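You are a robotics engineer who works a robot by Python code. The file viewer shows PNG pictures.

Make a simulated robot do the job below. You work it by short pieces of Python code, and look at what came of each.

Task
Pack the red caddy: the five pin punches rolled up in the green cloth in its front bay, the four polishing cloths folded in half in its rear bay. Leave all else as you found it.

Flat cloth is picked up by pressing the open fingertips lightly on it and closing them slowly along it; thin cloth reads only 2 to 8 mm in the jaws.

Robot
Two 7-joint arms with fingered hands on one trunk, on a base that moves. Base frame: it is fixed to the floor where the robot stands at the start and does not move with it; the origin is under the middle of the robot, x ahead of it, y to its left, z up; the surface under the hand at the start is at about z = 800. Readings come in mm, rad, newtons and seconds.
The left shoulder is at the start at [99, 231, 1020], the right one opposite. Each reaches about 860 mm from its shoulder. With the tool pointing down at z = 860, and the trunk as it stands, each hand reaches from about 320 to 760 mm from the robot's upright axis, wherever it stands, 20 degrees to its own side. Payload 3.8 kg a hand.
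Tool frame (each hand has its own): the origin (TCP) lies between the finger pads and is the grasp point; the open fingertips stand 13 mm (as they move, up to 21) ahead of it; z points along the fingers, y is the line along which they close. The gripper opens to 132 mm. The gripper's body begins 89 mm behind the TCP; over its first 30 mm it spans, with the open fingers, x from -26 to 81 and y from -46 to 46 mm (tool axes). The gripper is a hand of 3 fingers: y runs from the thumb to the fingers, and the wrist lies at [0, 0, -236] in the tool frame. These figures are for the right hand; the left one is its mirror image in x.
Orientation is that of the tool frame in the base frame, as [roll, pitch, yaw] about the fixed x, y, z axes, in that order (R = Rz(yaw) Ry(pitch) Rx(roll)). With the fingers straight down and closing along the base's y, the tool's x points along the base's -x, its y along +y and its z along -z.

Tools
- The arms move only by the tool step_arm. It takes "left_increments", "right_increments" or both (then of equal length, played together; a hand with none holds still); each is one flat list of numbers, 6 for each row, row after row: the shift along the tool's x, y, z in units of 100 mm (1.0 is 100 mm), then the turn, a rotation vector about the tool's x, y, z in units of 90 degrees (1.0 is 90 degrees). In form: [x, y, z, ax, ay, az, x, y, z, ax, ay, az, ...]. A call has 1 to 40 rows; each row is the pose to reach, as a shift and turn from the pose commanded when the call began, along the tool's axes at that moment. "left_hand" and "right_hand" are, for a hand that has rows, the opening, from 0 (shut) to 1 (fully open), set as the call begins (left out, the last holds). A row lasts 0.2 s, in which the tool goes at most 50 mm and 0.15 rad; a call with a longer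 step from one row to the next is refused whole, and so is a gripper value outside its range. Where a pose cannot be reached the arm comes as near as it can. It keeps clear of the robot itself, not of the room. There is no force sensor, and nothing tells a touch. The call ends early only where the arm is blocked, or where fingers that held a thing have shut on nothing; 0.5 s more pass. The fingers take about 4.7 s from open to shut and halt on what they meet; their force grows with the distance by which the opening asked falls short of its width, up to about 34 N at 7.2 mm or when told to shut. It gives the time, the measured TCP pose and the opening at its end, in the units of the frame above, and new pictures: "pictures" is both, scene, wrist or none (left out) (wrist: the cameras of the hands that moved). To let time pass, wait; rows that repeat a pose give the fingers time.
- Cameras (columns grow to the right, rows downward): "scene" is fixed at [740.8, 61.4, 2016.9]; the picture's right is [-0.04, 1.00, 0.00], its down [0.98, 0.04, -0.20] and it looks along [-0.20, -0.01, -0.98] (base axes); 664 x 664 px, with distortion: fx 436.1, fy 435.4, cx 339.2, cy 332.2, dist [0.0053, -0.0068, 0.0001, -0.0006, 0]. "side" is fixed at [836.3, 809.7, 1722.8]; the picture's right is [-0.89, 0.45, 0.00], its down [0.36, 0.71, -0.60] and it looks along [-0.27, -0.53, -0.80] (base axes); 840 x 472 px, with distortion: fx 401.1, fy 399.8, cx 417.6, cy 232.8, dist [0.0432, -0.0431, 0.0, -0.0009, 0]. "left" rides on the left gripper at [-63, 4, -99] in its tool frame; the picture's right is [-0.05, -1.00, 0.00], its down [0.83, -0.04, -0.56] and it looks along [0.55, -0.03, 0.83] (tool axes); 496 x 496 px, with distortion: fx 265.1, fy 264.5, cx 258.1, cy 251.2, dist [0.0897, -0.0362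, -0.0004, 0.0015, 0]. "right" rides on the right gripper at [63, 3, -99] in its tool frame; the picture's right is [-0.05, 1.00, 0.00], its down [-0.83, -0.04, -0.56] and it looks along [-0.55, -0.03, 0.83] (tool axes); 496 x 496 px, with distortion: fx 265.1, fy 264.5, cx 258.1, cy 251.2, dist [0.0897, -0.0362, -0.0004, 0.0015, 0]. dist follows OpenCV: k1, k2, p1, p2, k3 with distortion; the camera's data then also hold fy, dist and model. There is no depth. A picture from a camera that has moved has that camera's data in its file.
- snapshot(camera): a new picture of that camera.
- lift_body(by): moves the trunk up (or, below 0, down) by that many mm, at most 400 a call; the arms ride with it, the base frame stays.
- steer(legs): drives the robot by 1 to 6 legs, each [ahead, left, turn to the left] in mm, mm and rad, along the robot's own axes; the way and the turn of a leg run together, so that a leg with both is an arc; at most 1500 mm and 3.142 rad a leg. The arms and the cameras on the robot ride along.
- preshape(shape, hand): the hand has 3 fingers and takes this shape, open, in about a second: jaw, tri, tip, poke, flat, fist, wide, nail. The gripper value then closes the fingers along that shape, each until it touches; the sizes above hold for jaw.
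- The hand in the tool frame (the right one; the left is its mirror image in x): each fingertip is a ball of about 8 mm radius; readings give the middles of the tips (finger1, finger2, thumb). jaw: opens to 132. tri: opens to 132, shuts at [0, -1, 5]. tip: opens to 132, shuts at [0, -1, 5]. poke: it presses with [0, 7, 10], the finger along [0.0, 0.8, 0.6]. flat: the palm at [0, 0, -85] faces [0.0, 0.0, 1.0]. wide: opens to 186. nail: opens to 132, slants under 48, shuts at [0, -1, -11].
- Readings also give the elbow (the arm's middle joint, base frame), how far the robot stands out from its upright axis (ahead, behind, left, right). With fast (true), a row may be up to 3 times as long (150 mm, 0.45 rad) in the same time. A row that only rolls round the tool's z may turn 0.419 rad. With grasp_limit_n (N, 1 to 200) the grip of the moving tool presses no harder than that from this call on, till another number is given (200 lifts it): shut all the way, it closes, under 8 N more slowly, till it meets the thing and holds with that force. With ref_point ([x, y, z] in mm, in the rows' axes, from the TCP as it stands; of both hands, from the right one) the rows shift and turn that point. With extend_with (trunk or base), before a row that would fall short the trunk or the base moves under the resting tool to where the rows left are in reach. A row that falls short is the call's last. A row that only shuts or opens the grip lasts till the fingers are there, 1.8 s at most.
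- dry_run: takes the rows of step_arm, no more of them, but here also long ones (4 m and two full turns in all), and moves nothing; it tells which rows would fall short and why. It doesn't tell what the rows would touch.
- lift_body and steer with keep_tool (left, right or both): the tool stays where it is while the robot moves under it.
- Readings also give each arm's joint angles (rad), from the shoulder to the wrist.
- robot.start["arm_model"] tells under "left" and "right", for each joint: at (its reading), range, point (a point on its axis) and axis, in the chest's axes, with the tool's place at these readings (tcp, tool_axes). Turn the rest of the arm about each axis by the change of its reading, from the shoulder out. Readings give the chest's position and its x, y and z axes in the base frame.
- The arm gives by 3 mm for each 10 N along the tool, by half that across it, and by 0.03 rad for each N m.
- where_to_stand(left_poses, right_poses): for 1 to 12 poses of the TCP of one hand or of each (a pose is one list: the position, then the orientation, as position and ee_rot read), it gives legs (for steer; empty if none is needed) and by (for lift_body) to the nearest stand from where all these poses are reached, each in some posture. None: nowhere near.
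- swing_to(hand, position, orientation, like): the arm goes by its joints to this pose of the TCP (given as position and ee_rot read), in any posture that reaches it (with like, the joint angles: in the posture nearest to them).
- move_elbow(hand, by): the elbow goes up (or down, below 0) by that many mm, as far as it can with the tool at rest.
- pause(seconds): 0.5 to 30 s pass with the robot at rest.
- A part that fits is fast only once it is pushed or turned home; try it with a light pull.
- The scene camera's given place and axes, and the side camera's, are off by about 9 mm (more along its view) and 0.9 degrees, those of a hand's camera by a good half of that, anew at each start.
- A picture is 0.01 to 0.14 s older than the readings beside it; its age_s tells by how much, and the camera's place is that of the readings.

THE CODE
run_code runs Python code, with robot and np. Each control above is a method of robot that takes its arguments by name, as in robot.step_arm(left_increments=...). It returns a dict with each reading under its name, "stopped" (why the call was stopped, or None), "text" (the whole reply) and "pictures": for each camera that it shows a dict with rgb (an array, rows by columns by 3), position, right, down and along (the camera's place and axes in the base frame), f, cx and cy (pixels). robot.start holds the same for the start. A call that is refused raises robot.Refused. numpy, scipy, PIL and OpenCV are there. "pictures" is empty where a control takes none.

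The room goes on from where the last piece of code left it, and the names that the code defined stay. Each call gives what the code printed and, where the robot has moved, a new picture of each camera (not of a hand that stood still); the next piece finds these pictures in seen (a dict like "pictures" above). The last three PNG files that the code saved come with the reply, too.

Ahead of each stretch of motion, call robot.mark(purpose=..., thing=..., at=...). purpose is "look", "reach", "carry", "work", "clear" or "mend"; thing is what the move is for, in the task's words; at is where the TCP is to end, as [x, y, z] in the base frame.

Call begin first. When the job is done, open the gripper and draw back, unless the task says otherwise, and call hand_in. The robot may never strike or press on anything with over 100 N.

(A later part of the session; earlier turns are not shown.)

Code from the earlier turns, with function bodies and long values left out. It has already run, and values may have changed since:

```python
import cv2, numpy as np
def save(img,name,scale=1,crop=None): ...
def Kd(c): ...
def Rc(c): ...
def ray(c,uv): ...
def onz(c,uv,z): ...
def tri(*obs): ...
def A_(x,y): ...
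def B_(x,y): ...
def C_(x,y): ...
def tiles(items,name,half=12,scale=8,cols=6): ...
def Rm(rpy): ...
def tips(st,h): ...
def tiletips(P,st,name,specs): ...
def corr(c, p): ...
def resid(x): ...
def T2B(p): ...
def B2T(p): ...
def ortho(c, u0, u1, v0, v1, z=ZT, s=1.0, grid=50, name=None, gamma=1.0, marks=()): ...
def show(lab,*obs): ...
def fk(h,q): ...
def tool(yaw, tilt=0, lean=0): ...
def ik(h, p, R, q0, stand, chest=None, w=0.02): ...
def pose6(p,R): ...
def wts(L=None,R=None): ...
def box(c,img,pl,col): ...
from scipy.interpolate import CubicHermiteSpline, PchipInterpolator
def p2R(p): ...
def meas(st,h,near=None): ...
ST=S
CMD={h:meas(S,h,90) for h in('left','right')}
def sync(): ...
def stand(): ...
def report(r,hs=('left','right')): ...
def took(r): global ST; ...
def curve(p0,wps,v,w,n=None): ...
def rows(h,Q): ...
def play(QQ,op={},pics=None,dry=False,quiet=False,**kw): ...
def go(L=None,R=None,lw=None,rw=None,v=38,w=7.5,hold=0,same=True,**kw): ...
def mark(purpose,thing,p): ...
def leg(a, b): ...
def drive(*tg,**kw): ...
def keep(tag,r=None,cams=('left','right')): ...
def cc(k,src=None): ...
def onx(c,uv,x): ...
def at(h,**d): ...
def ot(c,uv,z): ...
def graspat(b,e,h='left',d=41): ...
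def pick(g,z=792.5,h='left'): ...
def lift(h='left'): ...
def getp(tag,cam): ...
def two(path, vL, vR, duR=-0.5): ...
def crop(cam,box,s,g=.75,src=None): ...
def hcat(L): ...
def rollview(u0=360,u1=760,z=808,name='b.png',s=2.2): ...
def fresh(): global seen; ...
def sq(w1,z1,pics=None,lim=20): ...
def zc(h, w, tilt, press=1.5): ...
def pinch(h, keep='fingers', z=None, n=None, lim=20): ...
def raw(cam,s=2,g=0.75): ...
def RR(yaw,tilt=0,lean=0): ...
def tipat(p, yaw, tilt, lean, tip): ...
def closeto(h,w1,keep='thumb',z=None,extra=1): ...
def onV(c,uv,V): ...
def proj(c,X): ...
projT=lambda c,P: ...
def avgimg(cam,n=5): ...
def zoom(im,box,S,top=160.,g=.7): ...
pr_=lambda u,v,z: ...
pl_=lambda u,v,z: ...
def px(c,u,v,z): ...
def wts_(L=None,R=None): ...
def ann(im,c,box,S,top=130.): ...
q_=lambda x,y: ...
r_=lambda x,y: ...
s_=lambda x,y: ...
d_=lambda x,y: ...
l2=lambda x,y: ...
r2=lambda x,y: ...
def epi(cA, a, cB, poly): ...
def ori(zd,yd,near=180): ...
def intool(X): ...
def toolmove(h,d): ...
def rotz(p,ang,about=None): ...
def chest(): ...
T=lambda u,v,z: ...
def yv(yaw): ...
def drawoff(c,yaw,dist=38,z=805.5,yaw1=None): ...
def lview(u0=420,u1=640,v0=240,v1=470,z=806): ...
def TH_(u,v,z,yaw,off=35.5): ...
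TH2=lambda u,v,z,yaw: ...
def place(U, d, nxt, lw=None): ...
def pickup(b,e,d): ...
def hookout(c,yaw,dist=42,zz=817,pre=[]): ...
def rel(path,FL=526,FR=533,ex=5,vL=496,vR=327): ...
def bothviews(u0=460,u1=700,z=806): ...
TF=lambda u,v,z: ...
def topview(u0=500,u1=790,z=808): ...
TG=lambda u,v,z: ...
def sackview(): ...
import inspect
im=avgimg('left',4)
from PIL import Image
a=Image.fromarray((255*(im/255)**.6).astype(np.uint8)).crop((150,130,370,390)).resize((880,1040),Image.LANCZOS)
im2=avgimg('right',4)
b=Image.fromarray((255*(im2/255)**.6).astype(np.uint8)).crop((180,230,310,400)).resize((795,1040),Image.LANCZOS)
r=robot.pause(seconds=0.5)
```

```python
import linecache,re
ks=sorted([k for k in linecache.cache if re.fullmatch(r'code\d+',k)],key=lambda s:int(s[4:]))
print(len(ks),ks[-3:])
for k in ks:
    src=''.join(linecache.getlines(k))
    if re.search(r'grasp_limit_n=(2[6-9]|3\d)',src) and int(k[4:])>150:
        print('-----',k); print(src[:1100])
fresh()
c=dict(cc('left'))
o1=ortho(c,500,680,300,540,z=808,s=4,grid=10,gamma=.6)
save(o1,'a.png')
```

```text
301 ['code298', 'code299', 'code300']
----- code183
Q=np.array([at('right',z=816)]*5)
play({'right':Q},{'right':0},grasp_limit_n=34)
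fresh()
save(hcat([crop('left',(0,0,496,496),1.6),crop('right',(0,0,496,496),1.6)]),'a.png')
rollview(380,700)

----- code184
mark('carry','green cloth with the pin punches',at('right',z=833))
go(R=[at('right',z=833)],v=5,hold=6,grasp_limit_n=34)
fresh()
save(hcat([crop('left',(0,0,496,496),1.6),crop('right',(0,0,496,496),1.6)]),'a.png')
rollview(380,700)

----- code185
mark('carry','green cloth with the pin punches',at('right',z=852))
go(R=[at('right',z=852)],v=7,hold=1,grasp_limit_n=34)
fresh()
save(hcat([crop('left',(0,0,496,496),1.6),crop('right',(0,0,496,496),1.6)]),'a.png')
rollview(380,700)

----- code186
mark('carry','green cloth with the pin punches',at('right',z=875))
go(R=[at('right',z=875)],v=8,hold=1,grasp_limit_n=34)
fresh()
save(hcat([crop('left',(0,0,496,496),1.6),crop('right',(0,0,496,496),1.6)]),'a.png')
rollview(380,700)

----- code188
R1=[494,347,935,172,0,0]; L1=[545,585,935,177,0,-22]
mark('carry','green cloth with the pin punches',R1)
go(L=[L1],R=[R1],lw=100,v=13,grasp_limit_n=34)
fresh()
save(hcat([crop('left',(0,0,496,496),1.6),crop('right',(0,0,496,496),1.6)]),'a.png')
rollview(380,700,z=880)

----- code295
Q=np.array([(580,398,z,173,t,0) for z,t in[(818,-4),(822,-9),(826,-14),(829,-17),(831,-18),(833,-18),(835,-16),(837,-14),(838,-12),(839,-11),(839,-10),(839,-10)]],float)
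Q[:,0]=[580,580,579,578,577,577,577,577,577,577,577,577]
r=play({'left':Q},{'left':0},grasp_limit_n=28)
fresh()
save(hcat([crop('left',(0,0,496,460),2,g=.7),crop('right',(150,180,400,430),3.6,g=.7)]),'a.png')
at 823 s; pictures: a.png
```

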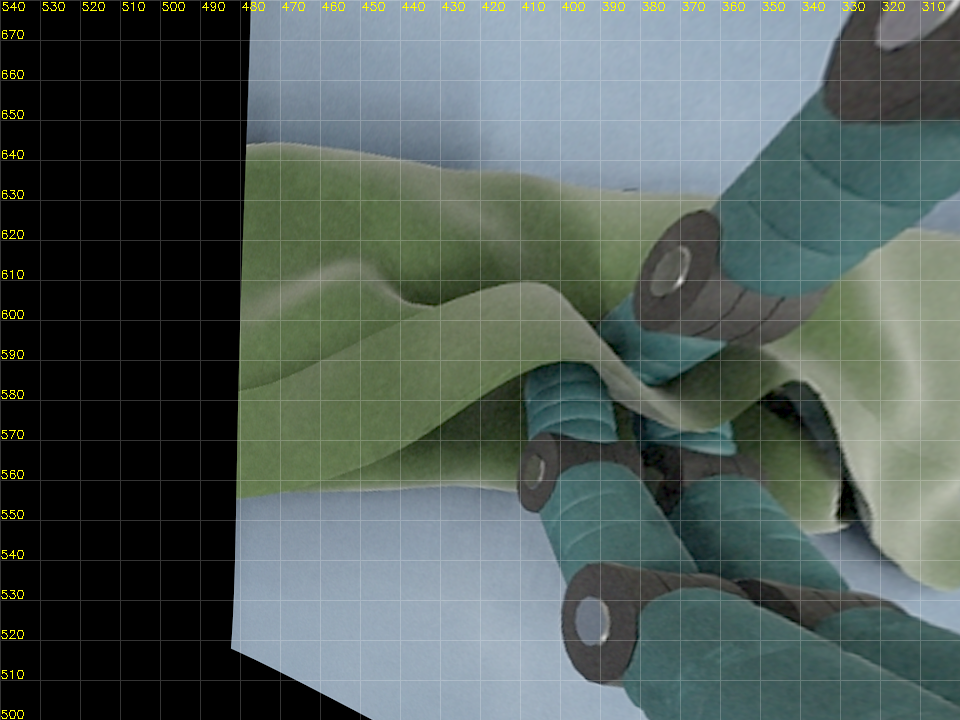

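```python
def fingers_at(F,w,yaw,tilt,lean=0):
    # TCP pose with the middle of the two finger tips at F for opening w
    return np.r_[np.array(F,float)-RR(yaw,tilt,lean)@np.array([0,w/2+8,5.]),yaw,tilt,lean]
def tips(p,w):
    R=RR(*p[3:]); return p[:3]+R@np.array([0,w/2+8,5.]), p[:3]+R@np.array([0,-w/2-8,4.])
p0=CMD['left'].copy(); F0,T0=tips(p0,0); print(F0,T0)
K=[0,2,5,9,14,18,23]
FU=[F0[0],563,547,540,540,540,540]; FZ=[F0[2],829,829,821,814,812,808.7]; TI=[-18,-18,-18,-18,-18,-16,-3]
k=np.arange(1,24)
fu=PchipInterpolator(K,FU)(k); fz=PchipInterpolator(K,FZ)(k); ti=PchipInterpolator(K,TI)(k)
w=np.clip(5.6*(k-.3),0,100)
Q=np.array([fingers_at((a,398+(596-a)*np.tan(np.radians(7)),b),c,173,d) for a,b,c,d in zip(fu,fz,w,ti)])
for q,c in zip(Q,w): print(np.round(q,1),np.round(tips(q,c)[1],1))
play({'left':Q},dry=True)
```

```text
[570.72233788 398.58748096 825.88601907] [585.50485173 396.57879219 831.7547884 ]
[575.  400.3 835.8 173.  -18.    0. ] [585.6 399.1 835. ]
[573.5 400.5 837.7 173.  -18.    0. ] [586.8 398.9 837.8]
[570.6 400.8 838.5 173.  -18.    0. ] [586.5 398.9 839.5]
[567.1 401.2 839.4 173.  -18.    0. ] [585.7 399.  841.2]
[565.4 401.4 840.2 173.  -18.    0. ] [586.6 398.9 842.9]
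[565.5 401.4 840.2 173.  -18.    0. ] [589.3 398.5 843.7]
[565.9 401.4 838.8 173.  -18.    0. ] [592.4 398.1 843.2]
[566.9 401.2 837.  173.  -18.    0. ] [596.1 397.6 842.3]
[569.  400.9 835.7 173.  -18.    0. ] [600.8 397.  841.8]
[571.6 400.6 834.9 173.  -18.    0. ] [606.1 396.3 841.8]
[574.3 400.2 834.1 173.  -18.    0. ] [611.4 395.6 841.9]
[576.9 399.9 833.4 173.  -18.    0. ] [616.6 394.9 842.1]
[579.6 399.6 833.  173.  -18.    0. ] [621.9 394.3 842.6]
[582.2 399.2 833.  173.  -18.    0. ] [627.2 393.6 843.4]
[584.9 398.9 833.1 173.  -17.8   0. ] [632.6 392.9 844.2]
[587.7 398.5 833.1 173.  -17.4   0. ] [638.1 392.2 844.7]
[590.6 398.2 833.  173.  -16.8   0. ] [643.8 391.5 844.8]
[593.5 397.9 832.6 173.  -16.    0. ] [649.6 390.8 844.5]
[594.4 397.8 830.9 173.  -14.7   0. ] [651.1 390.7 841.7]
[595.1 397.8 828.3 173.  -12.6   0. ] [652.1 390.7 837. ]
[595.9 397.8 824.9 173.   -9.9   0. ] [653.3 390.7 830.9]
[596.6 397.8 821.  173.   -6.6   0. ] [654.2 390.7 823.7]
[597.2 397.8 816.7 173.   -3.    0. ] [654.9 390.7 815.7]
23 rows: every row is in reach
left fingertips at the last pose, as now bent (base frame): [[686.0, 234.0, 811.0], [677.0, 211.0, 812.0], [690.0, 219.0, 813.0]]
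at 823 s; pictures: scene, side
```

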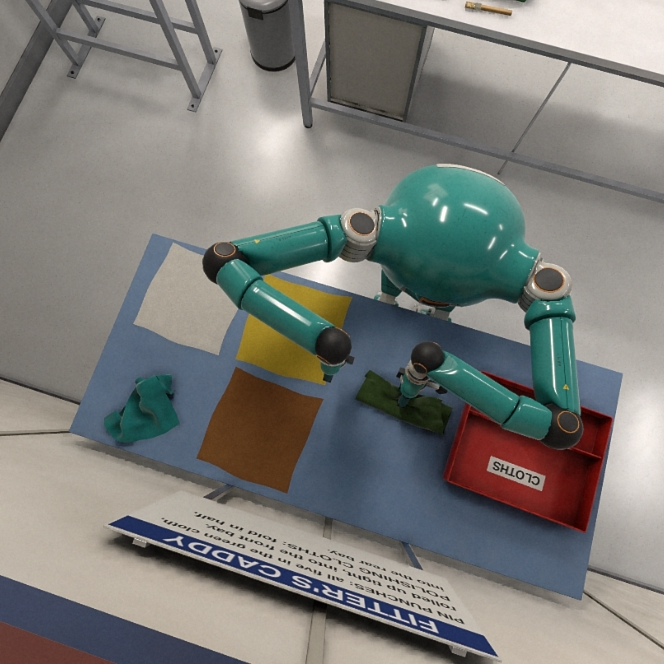

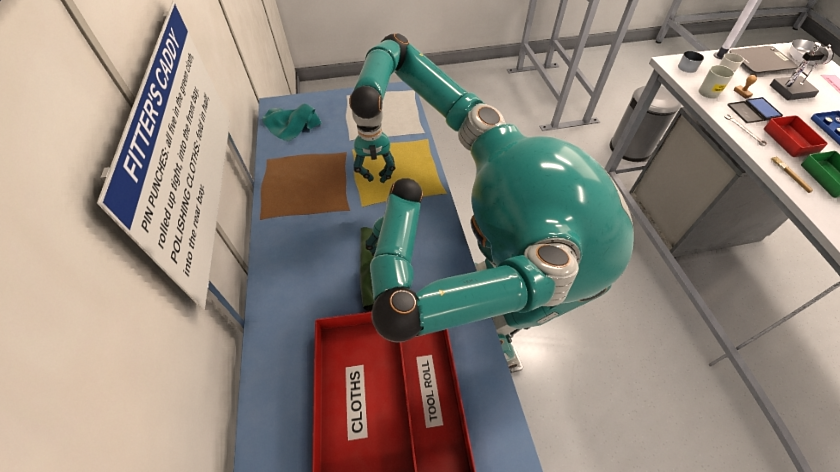

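```python
mark('mend','green cloth with the pin punches',Q[-1])
play({'left':Q},{'left':100})
sackview()
```

```text
t 827.6 stopped None
  left [597.2 397.6 817.  173.1  -2.9  -0.2] off [-0.1 -0.2  0.3  0.1  0.1 -0.2] w 100.1 tips [[-11.9, 58.1, 5.5], [12.3, 58.0, 5.3], [-0.1, -58.9, 3.1]]
at 828 s; pictures: scene, left, side, a.png, b.png
```

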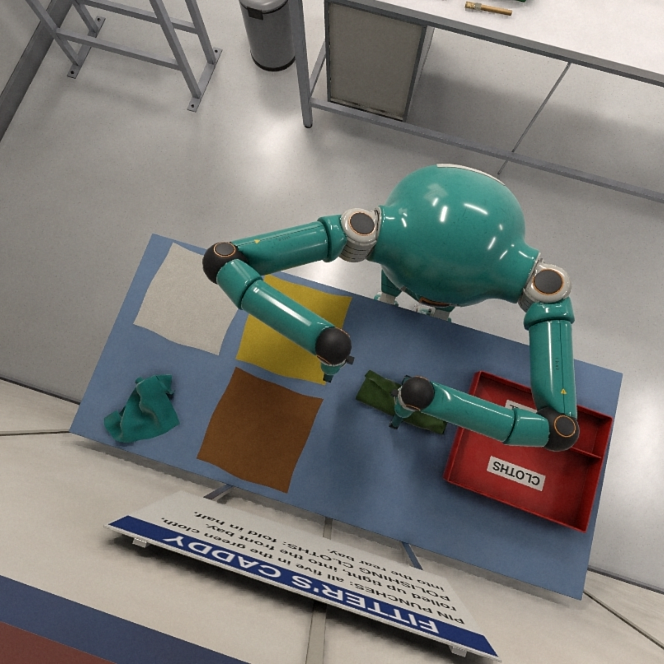

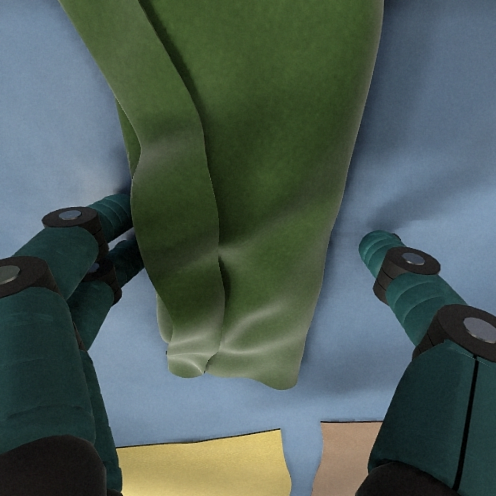

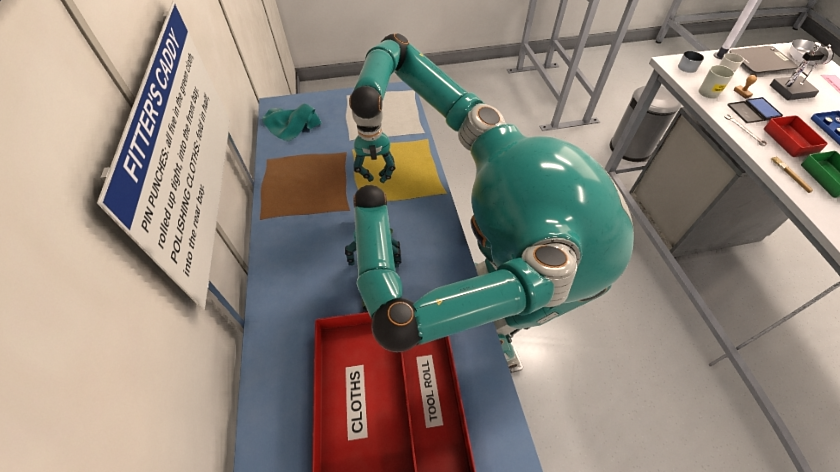

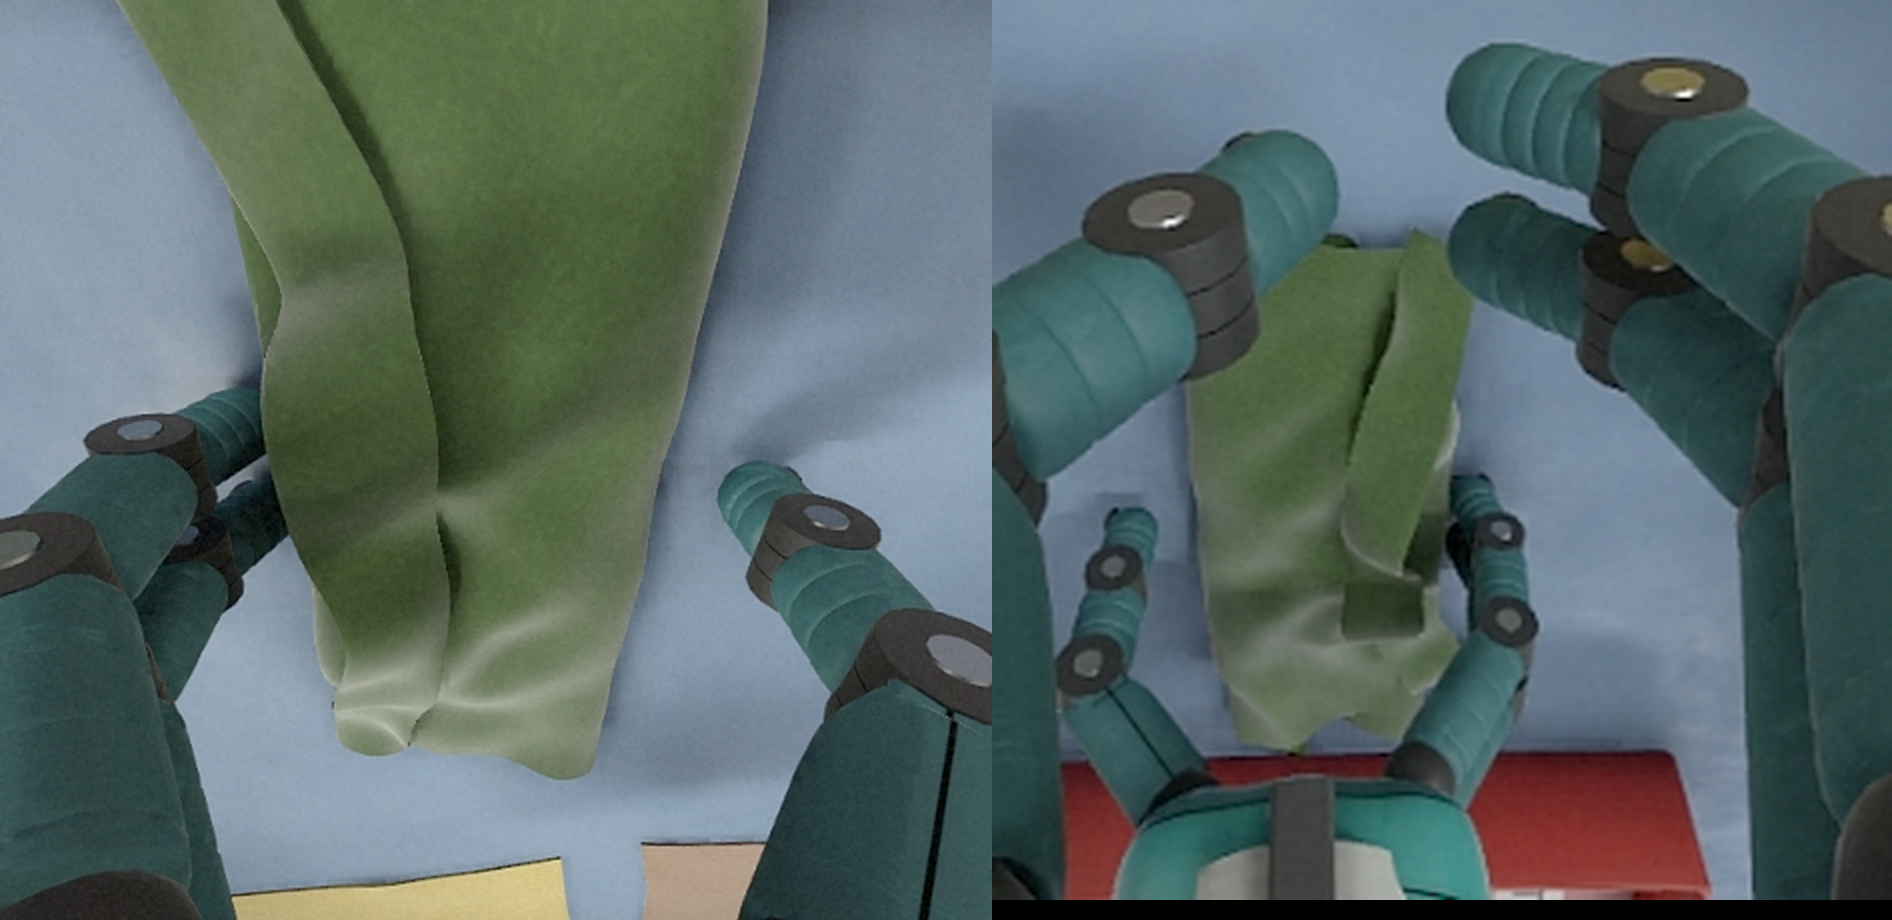

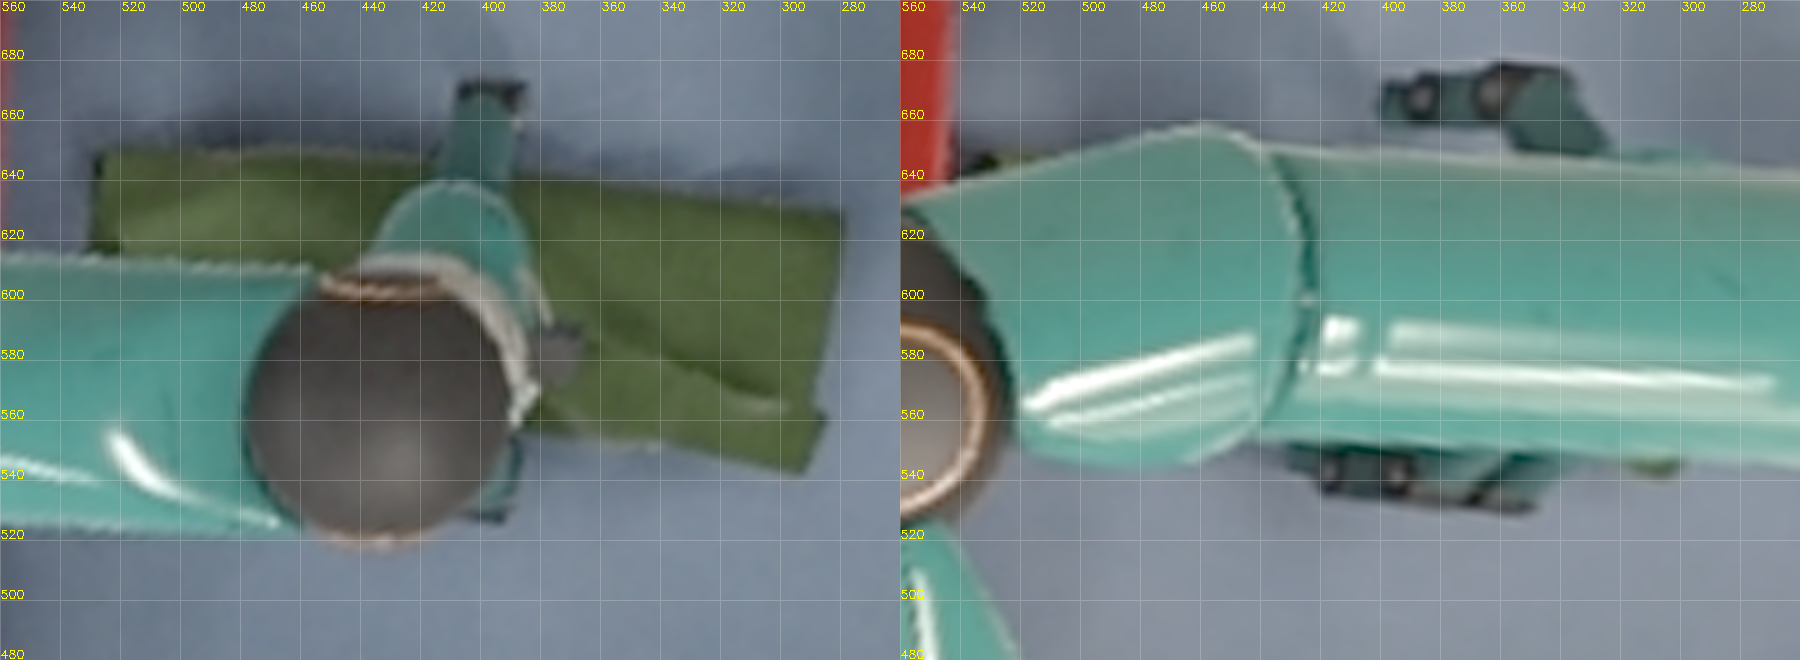

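```python
mark('work','green cloth with the pin punches',(595,398,815))
Q=np.array([(596,398,z,173,-2,0) for z in (816,815.5,815,815,815,815,815,815,815,815)],float)
try: r=play({'left':Q},{'left':0},grasp_limit_n=32)
except RuntimeError as e: print(e)
fresh()
save(hcat([crop('left',(0,0,496,460),2,g=.7),crop('right',(150,180,400,430),3.6,g=.7)]),'a.png')
```

```text
t 830.1 stopped None
  left [596.  397.8 815.6 173.1  -2.    0. ] off [-0.  -0.2  0.6  0.1 -0.   0. ] w 68.5 tips [[-11.5, 40.9, 6.1], [12.1, 40.1, 4.5], [-0.6, -45.0, 3.9]]
at 830 s; pictures: scene, left, side, a.png
```

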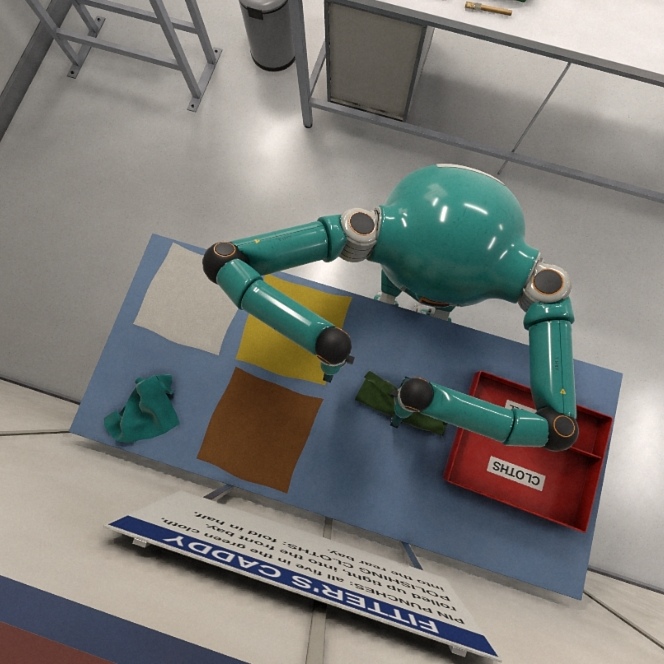

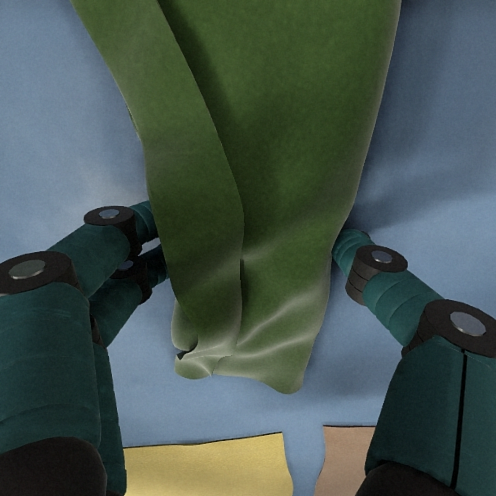

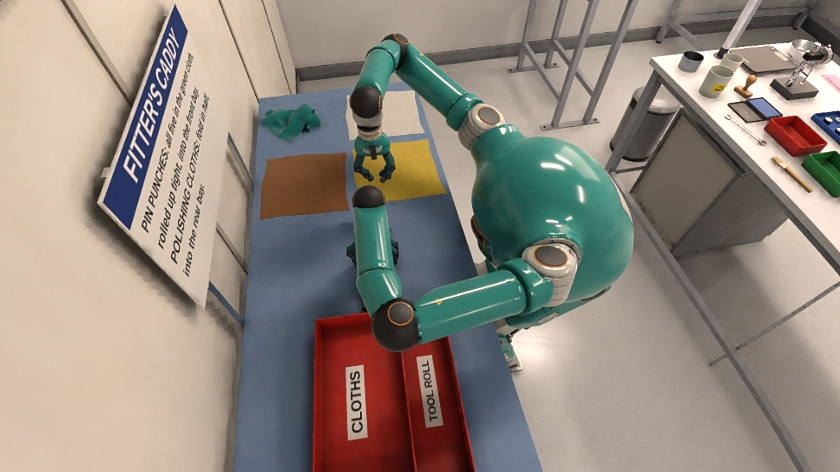

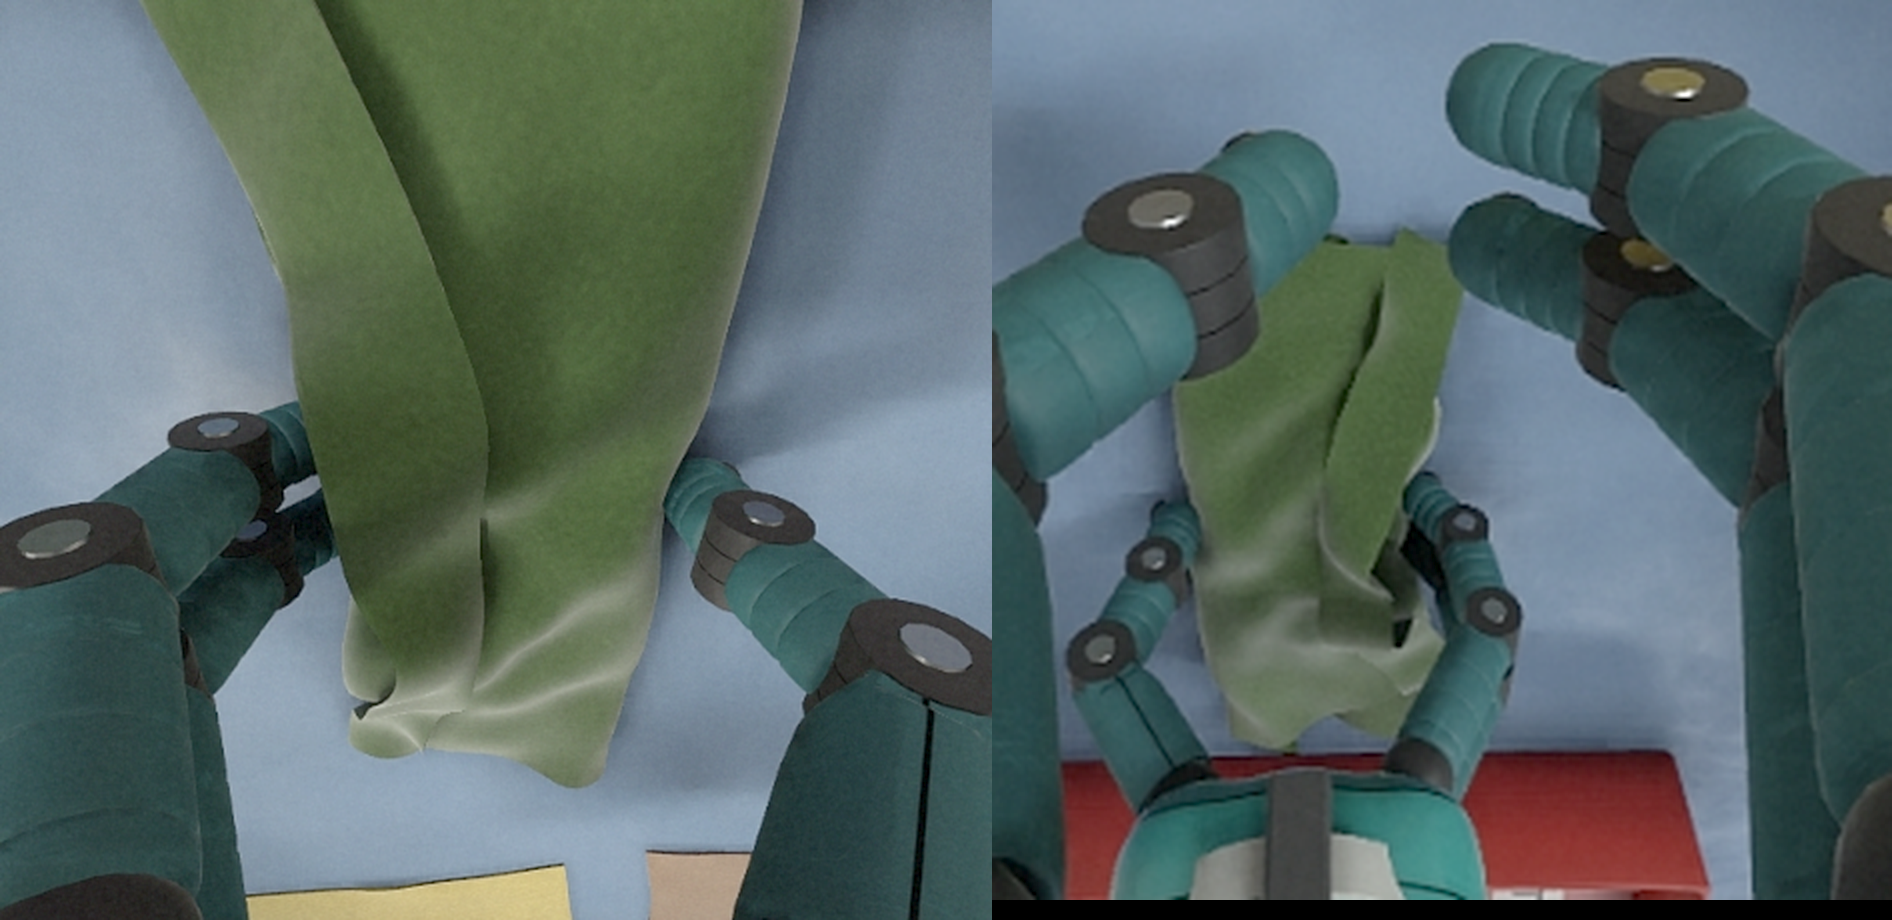

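```python
mark('work','green cloth with the pin punches',(596,398,829))
Q=np.array([(596,398,z,173,t,0) for z,t in zip((817,819,821,823,825,827,828.5,829.5,830,830),(-2,-1.5,-1,-.5,0,0,0,0,0,0))],float)
try: r=play({'left':Q},{'left':0},grasp_limit_n=34)
except RuntimeError as e: print(e)
fresh()
save(hcat([crop('left',(0,0,496,460),2,g=.7),crop('right',(150,180,400,430),3.6,g=.7)]),'a.png')
```

```text
t 832.8 stopped None
  left [595.9 397.9 830.1 173.1  -0.   -0.2] off [-0.1 -0.1  0.1  0.1 -0.  -0.2] w 11.8 tips [[-12.2, 6.1, 2.4], [13.1, 6.6, 2.7], [0.7, -8.6, -0.2]]
at 833 s; pictures: scene, left, side, a.png
```

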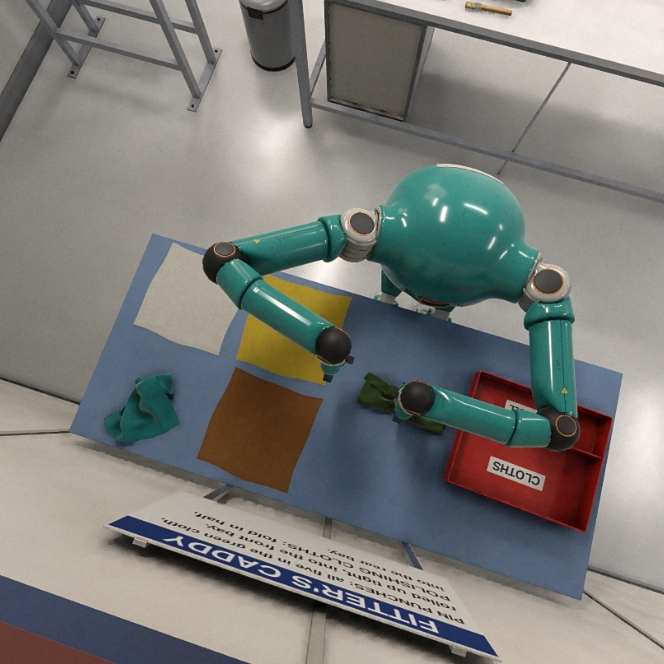

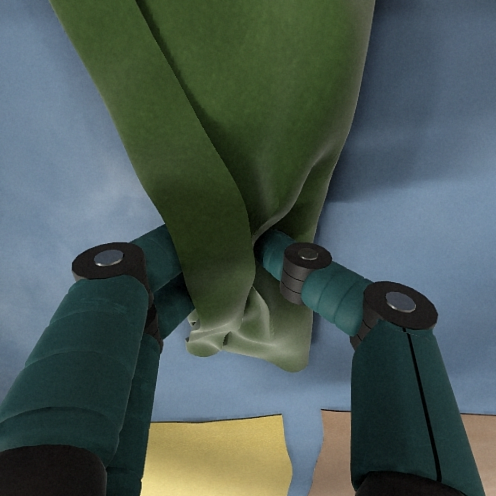

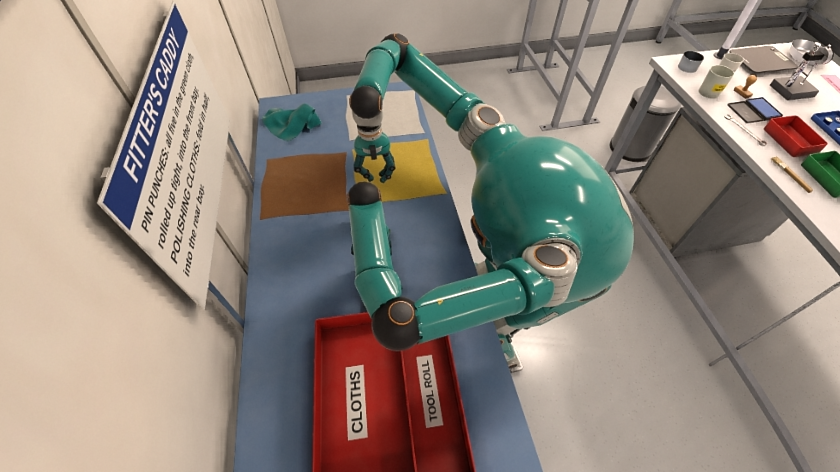

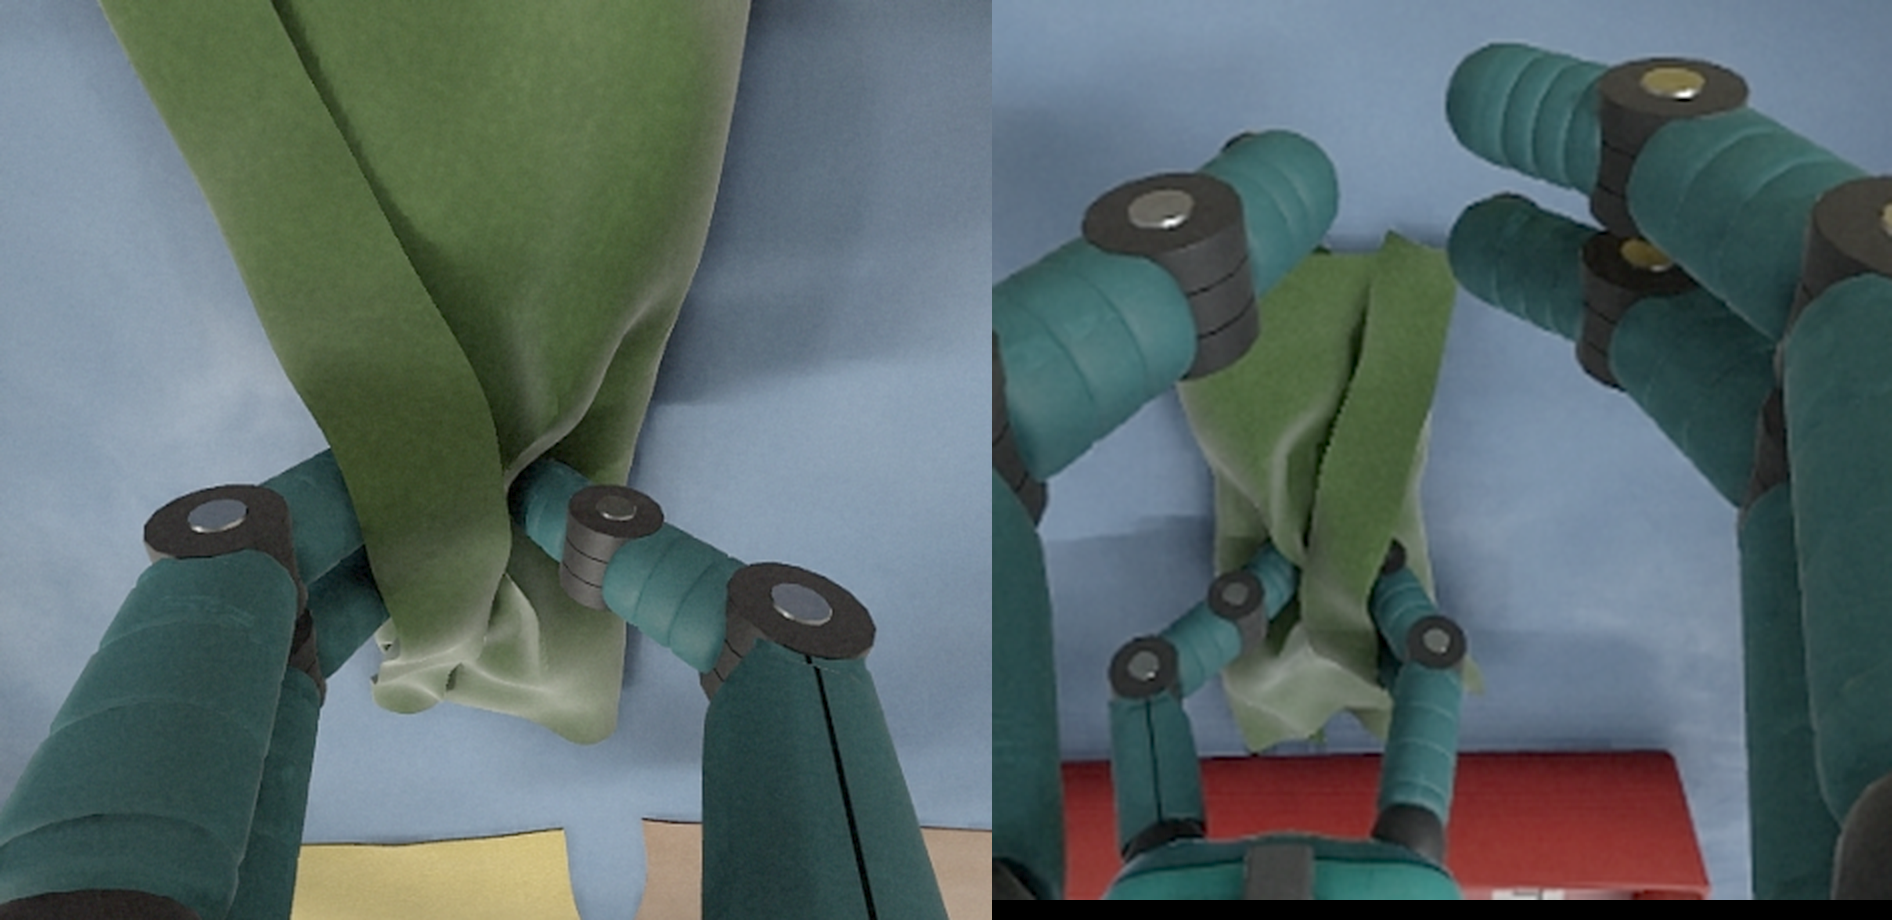

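```python
mark('carry','green cloth with the pin punches',(596,398,856))
try: r=go(L=[at('left',z=856)],v=7,grasp_limit_n=34)
except RuntimeError as e: print(e)
fresh()
save(hcat([crop('left',(0,0,496,460),2,g=.7),crop('right',(150,180,400,430),3.6,g=.7)]),'a.png')
```

```text
t 834.5 stopped None
  left [596.  398.  856.1 173.1  -0.   -0.1] off [ 0.   0.   0.1  0.1 -0.  -0.1] w 11.2 tips [[-12.2, 6.1, 2.4], [13.1, 6.6, 2.7], [0.7, -8.6, -0.2]]
at 835 s; pictures: scene, left, side, a.png
```

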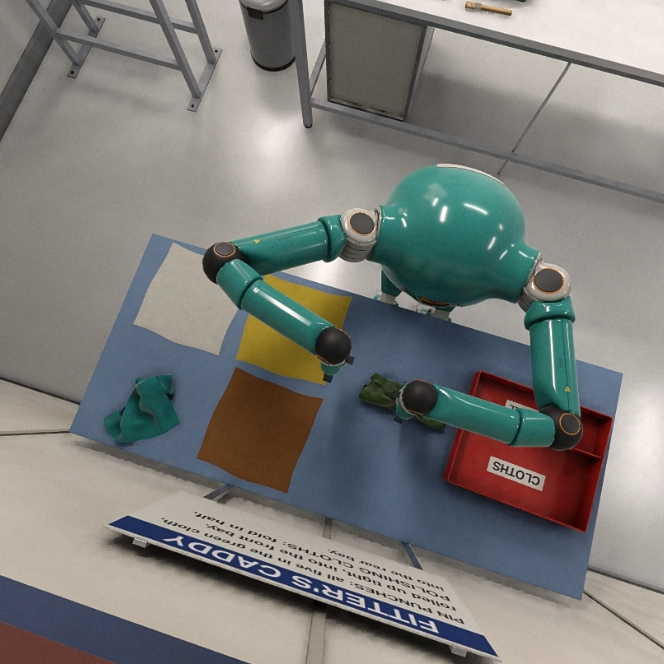

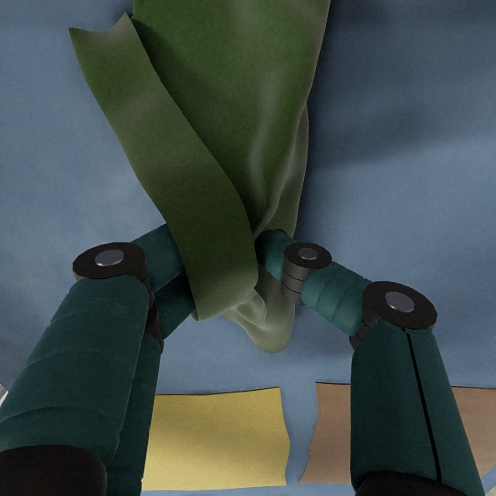

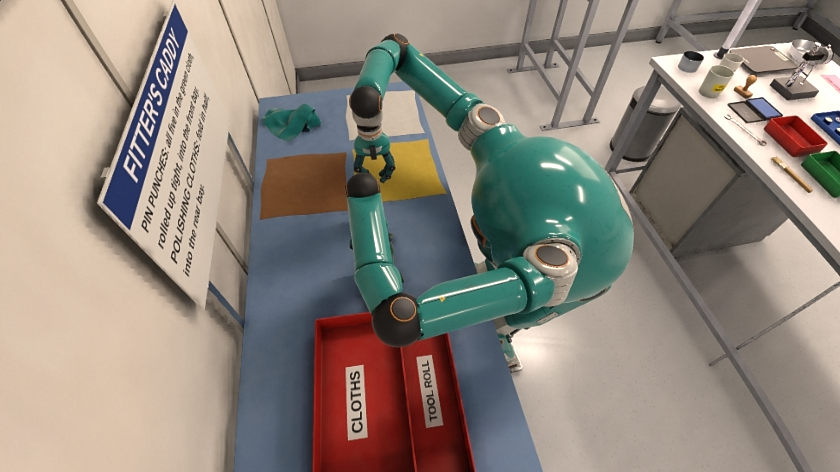

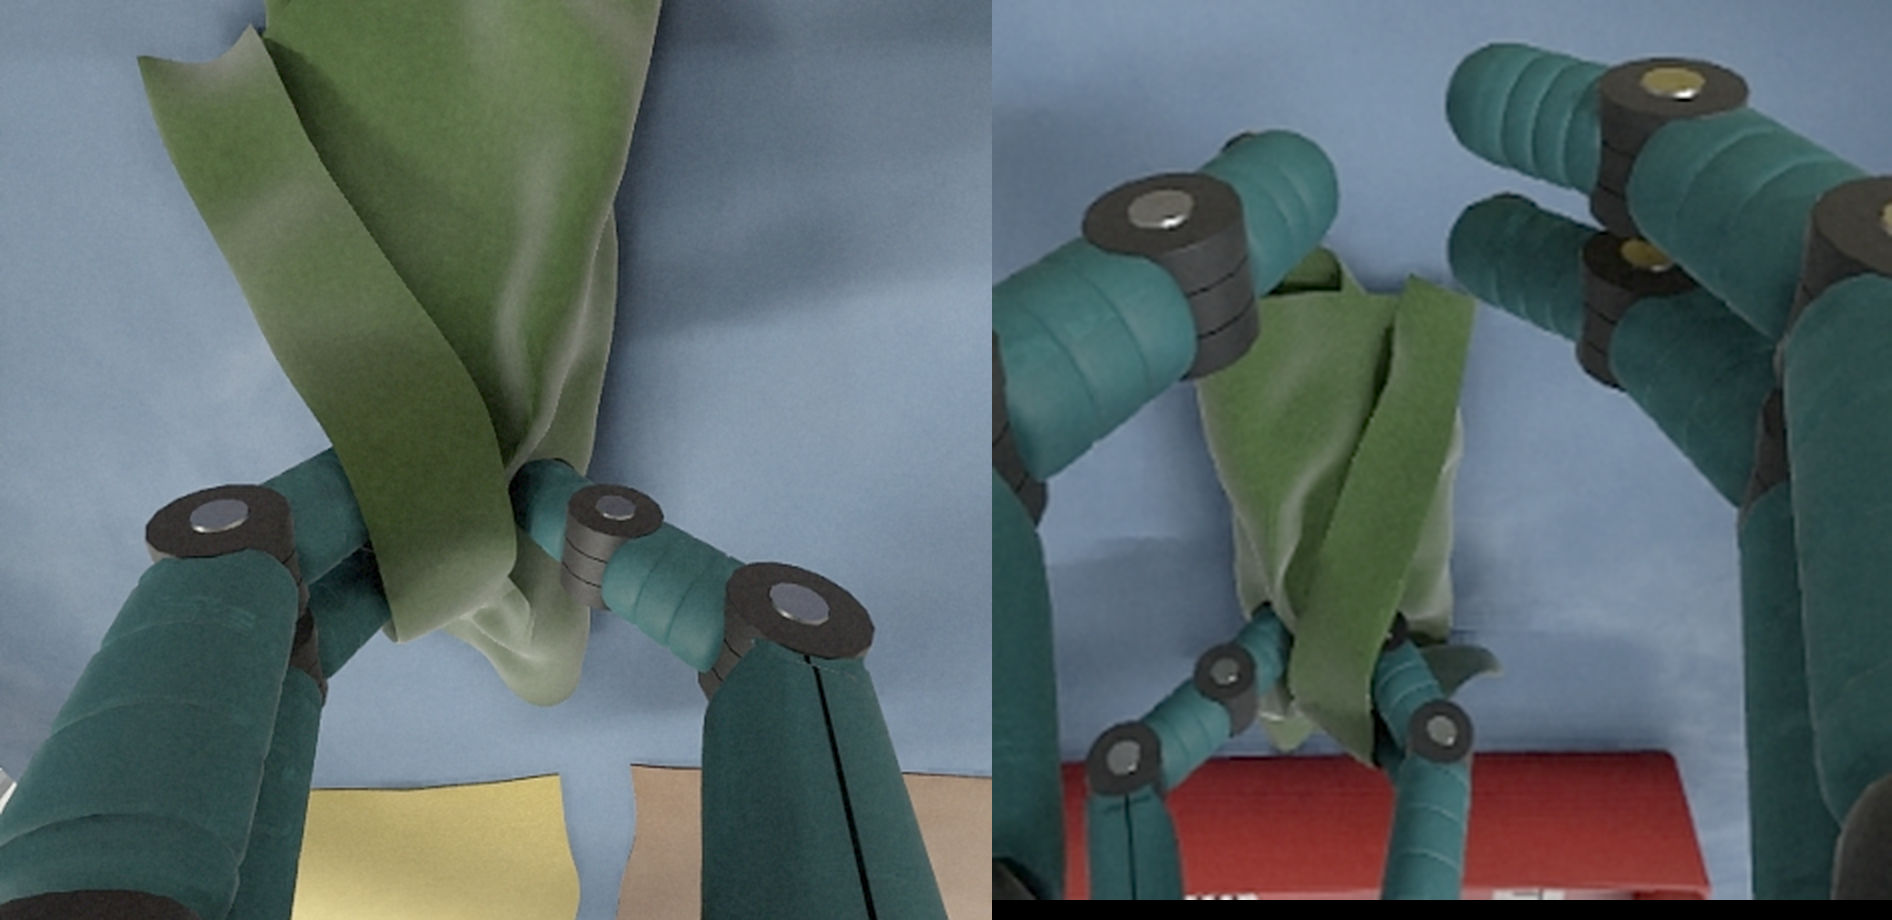

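```python
mark('carry','green cloth with the pin punches',(596,398,874))
try: r=go(L=[at('left',z=874)],v=8,grasp_limit_n=34)
except RuntimeError as e: print(e)
fresh()
save(hcat([crop('left',(0,0,496,460),2,g=.7),crop('right',(150,180,400,430),3.6,g=.7)]),'a.png')
```

```text
t 836.1 stopped None
  left [596.  398.1 873.6 172.9   0.1  -0.1] off [-0.   0.1 -0.4 -0.1  0.1 -0.1] w 11.2 tips [[-11.7, 4.5, 2.6], [13.1, 6.6, 2.7], [0.7, -8.6, -0.2]]
at 836 s; pictures: scene, left, side, a.png
```

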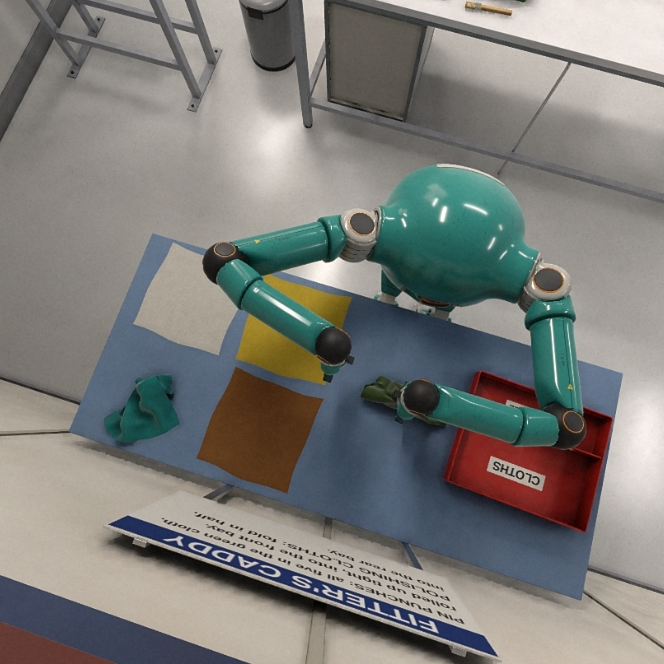

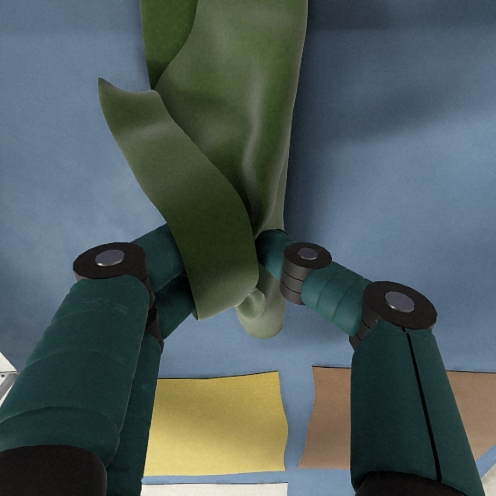

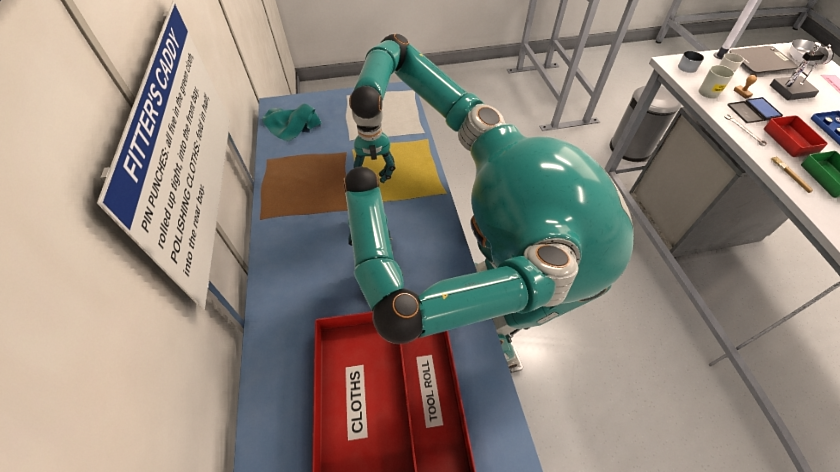

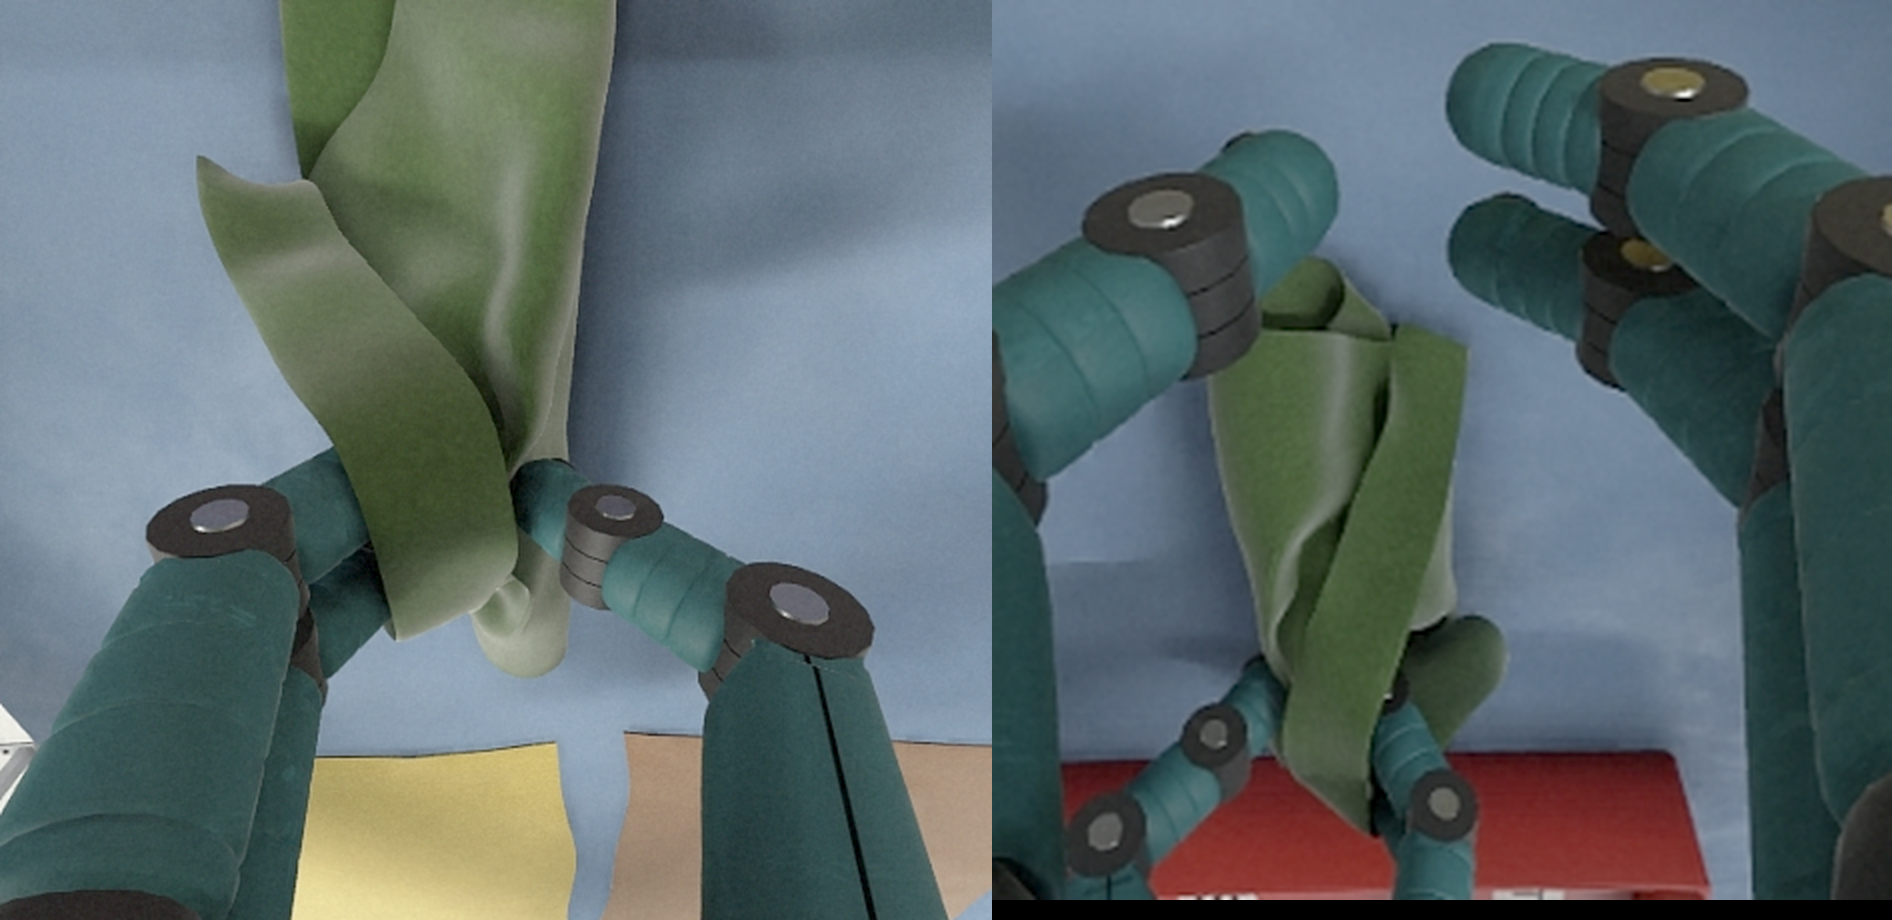

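```python
o=[]
for k in('left','right'):
    o.append(ortho(cc(k),500,680,270,550,z=812,s=3.2,grid=10,gamma=.55,marks=[(596,398)]))
save(hcat(o),'a.png')
save(hcat([crop('right',(190,240,320,420),6,g=.55),crop('scene',(350,365,460,445),9,g=.55)]),'b.png')
```

```text
at 836 s; pictures: a.png, b.png
```

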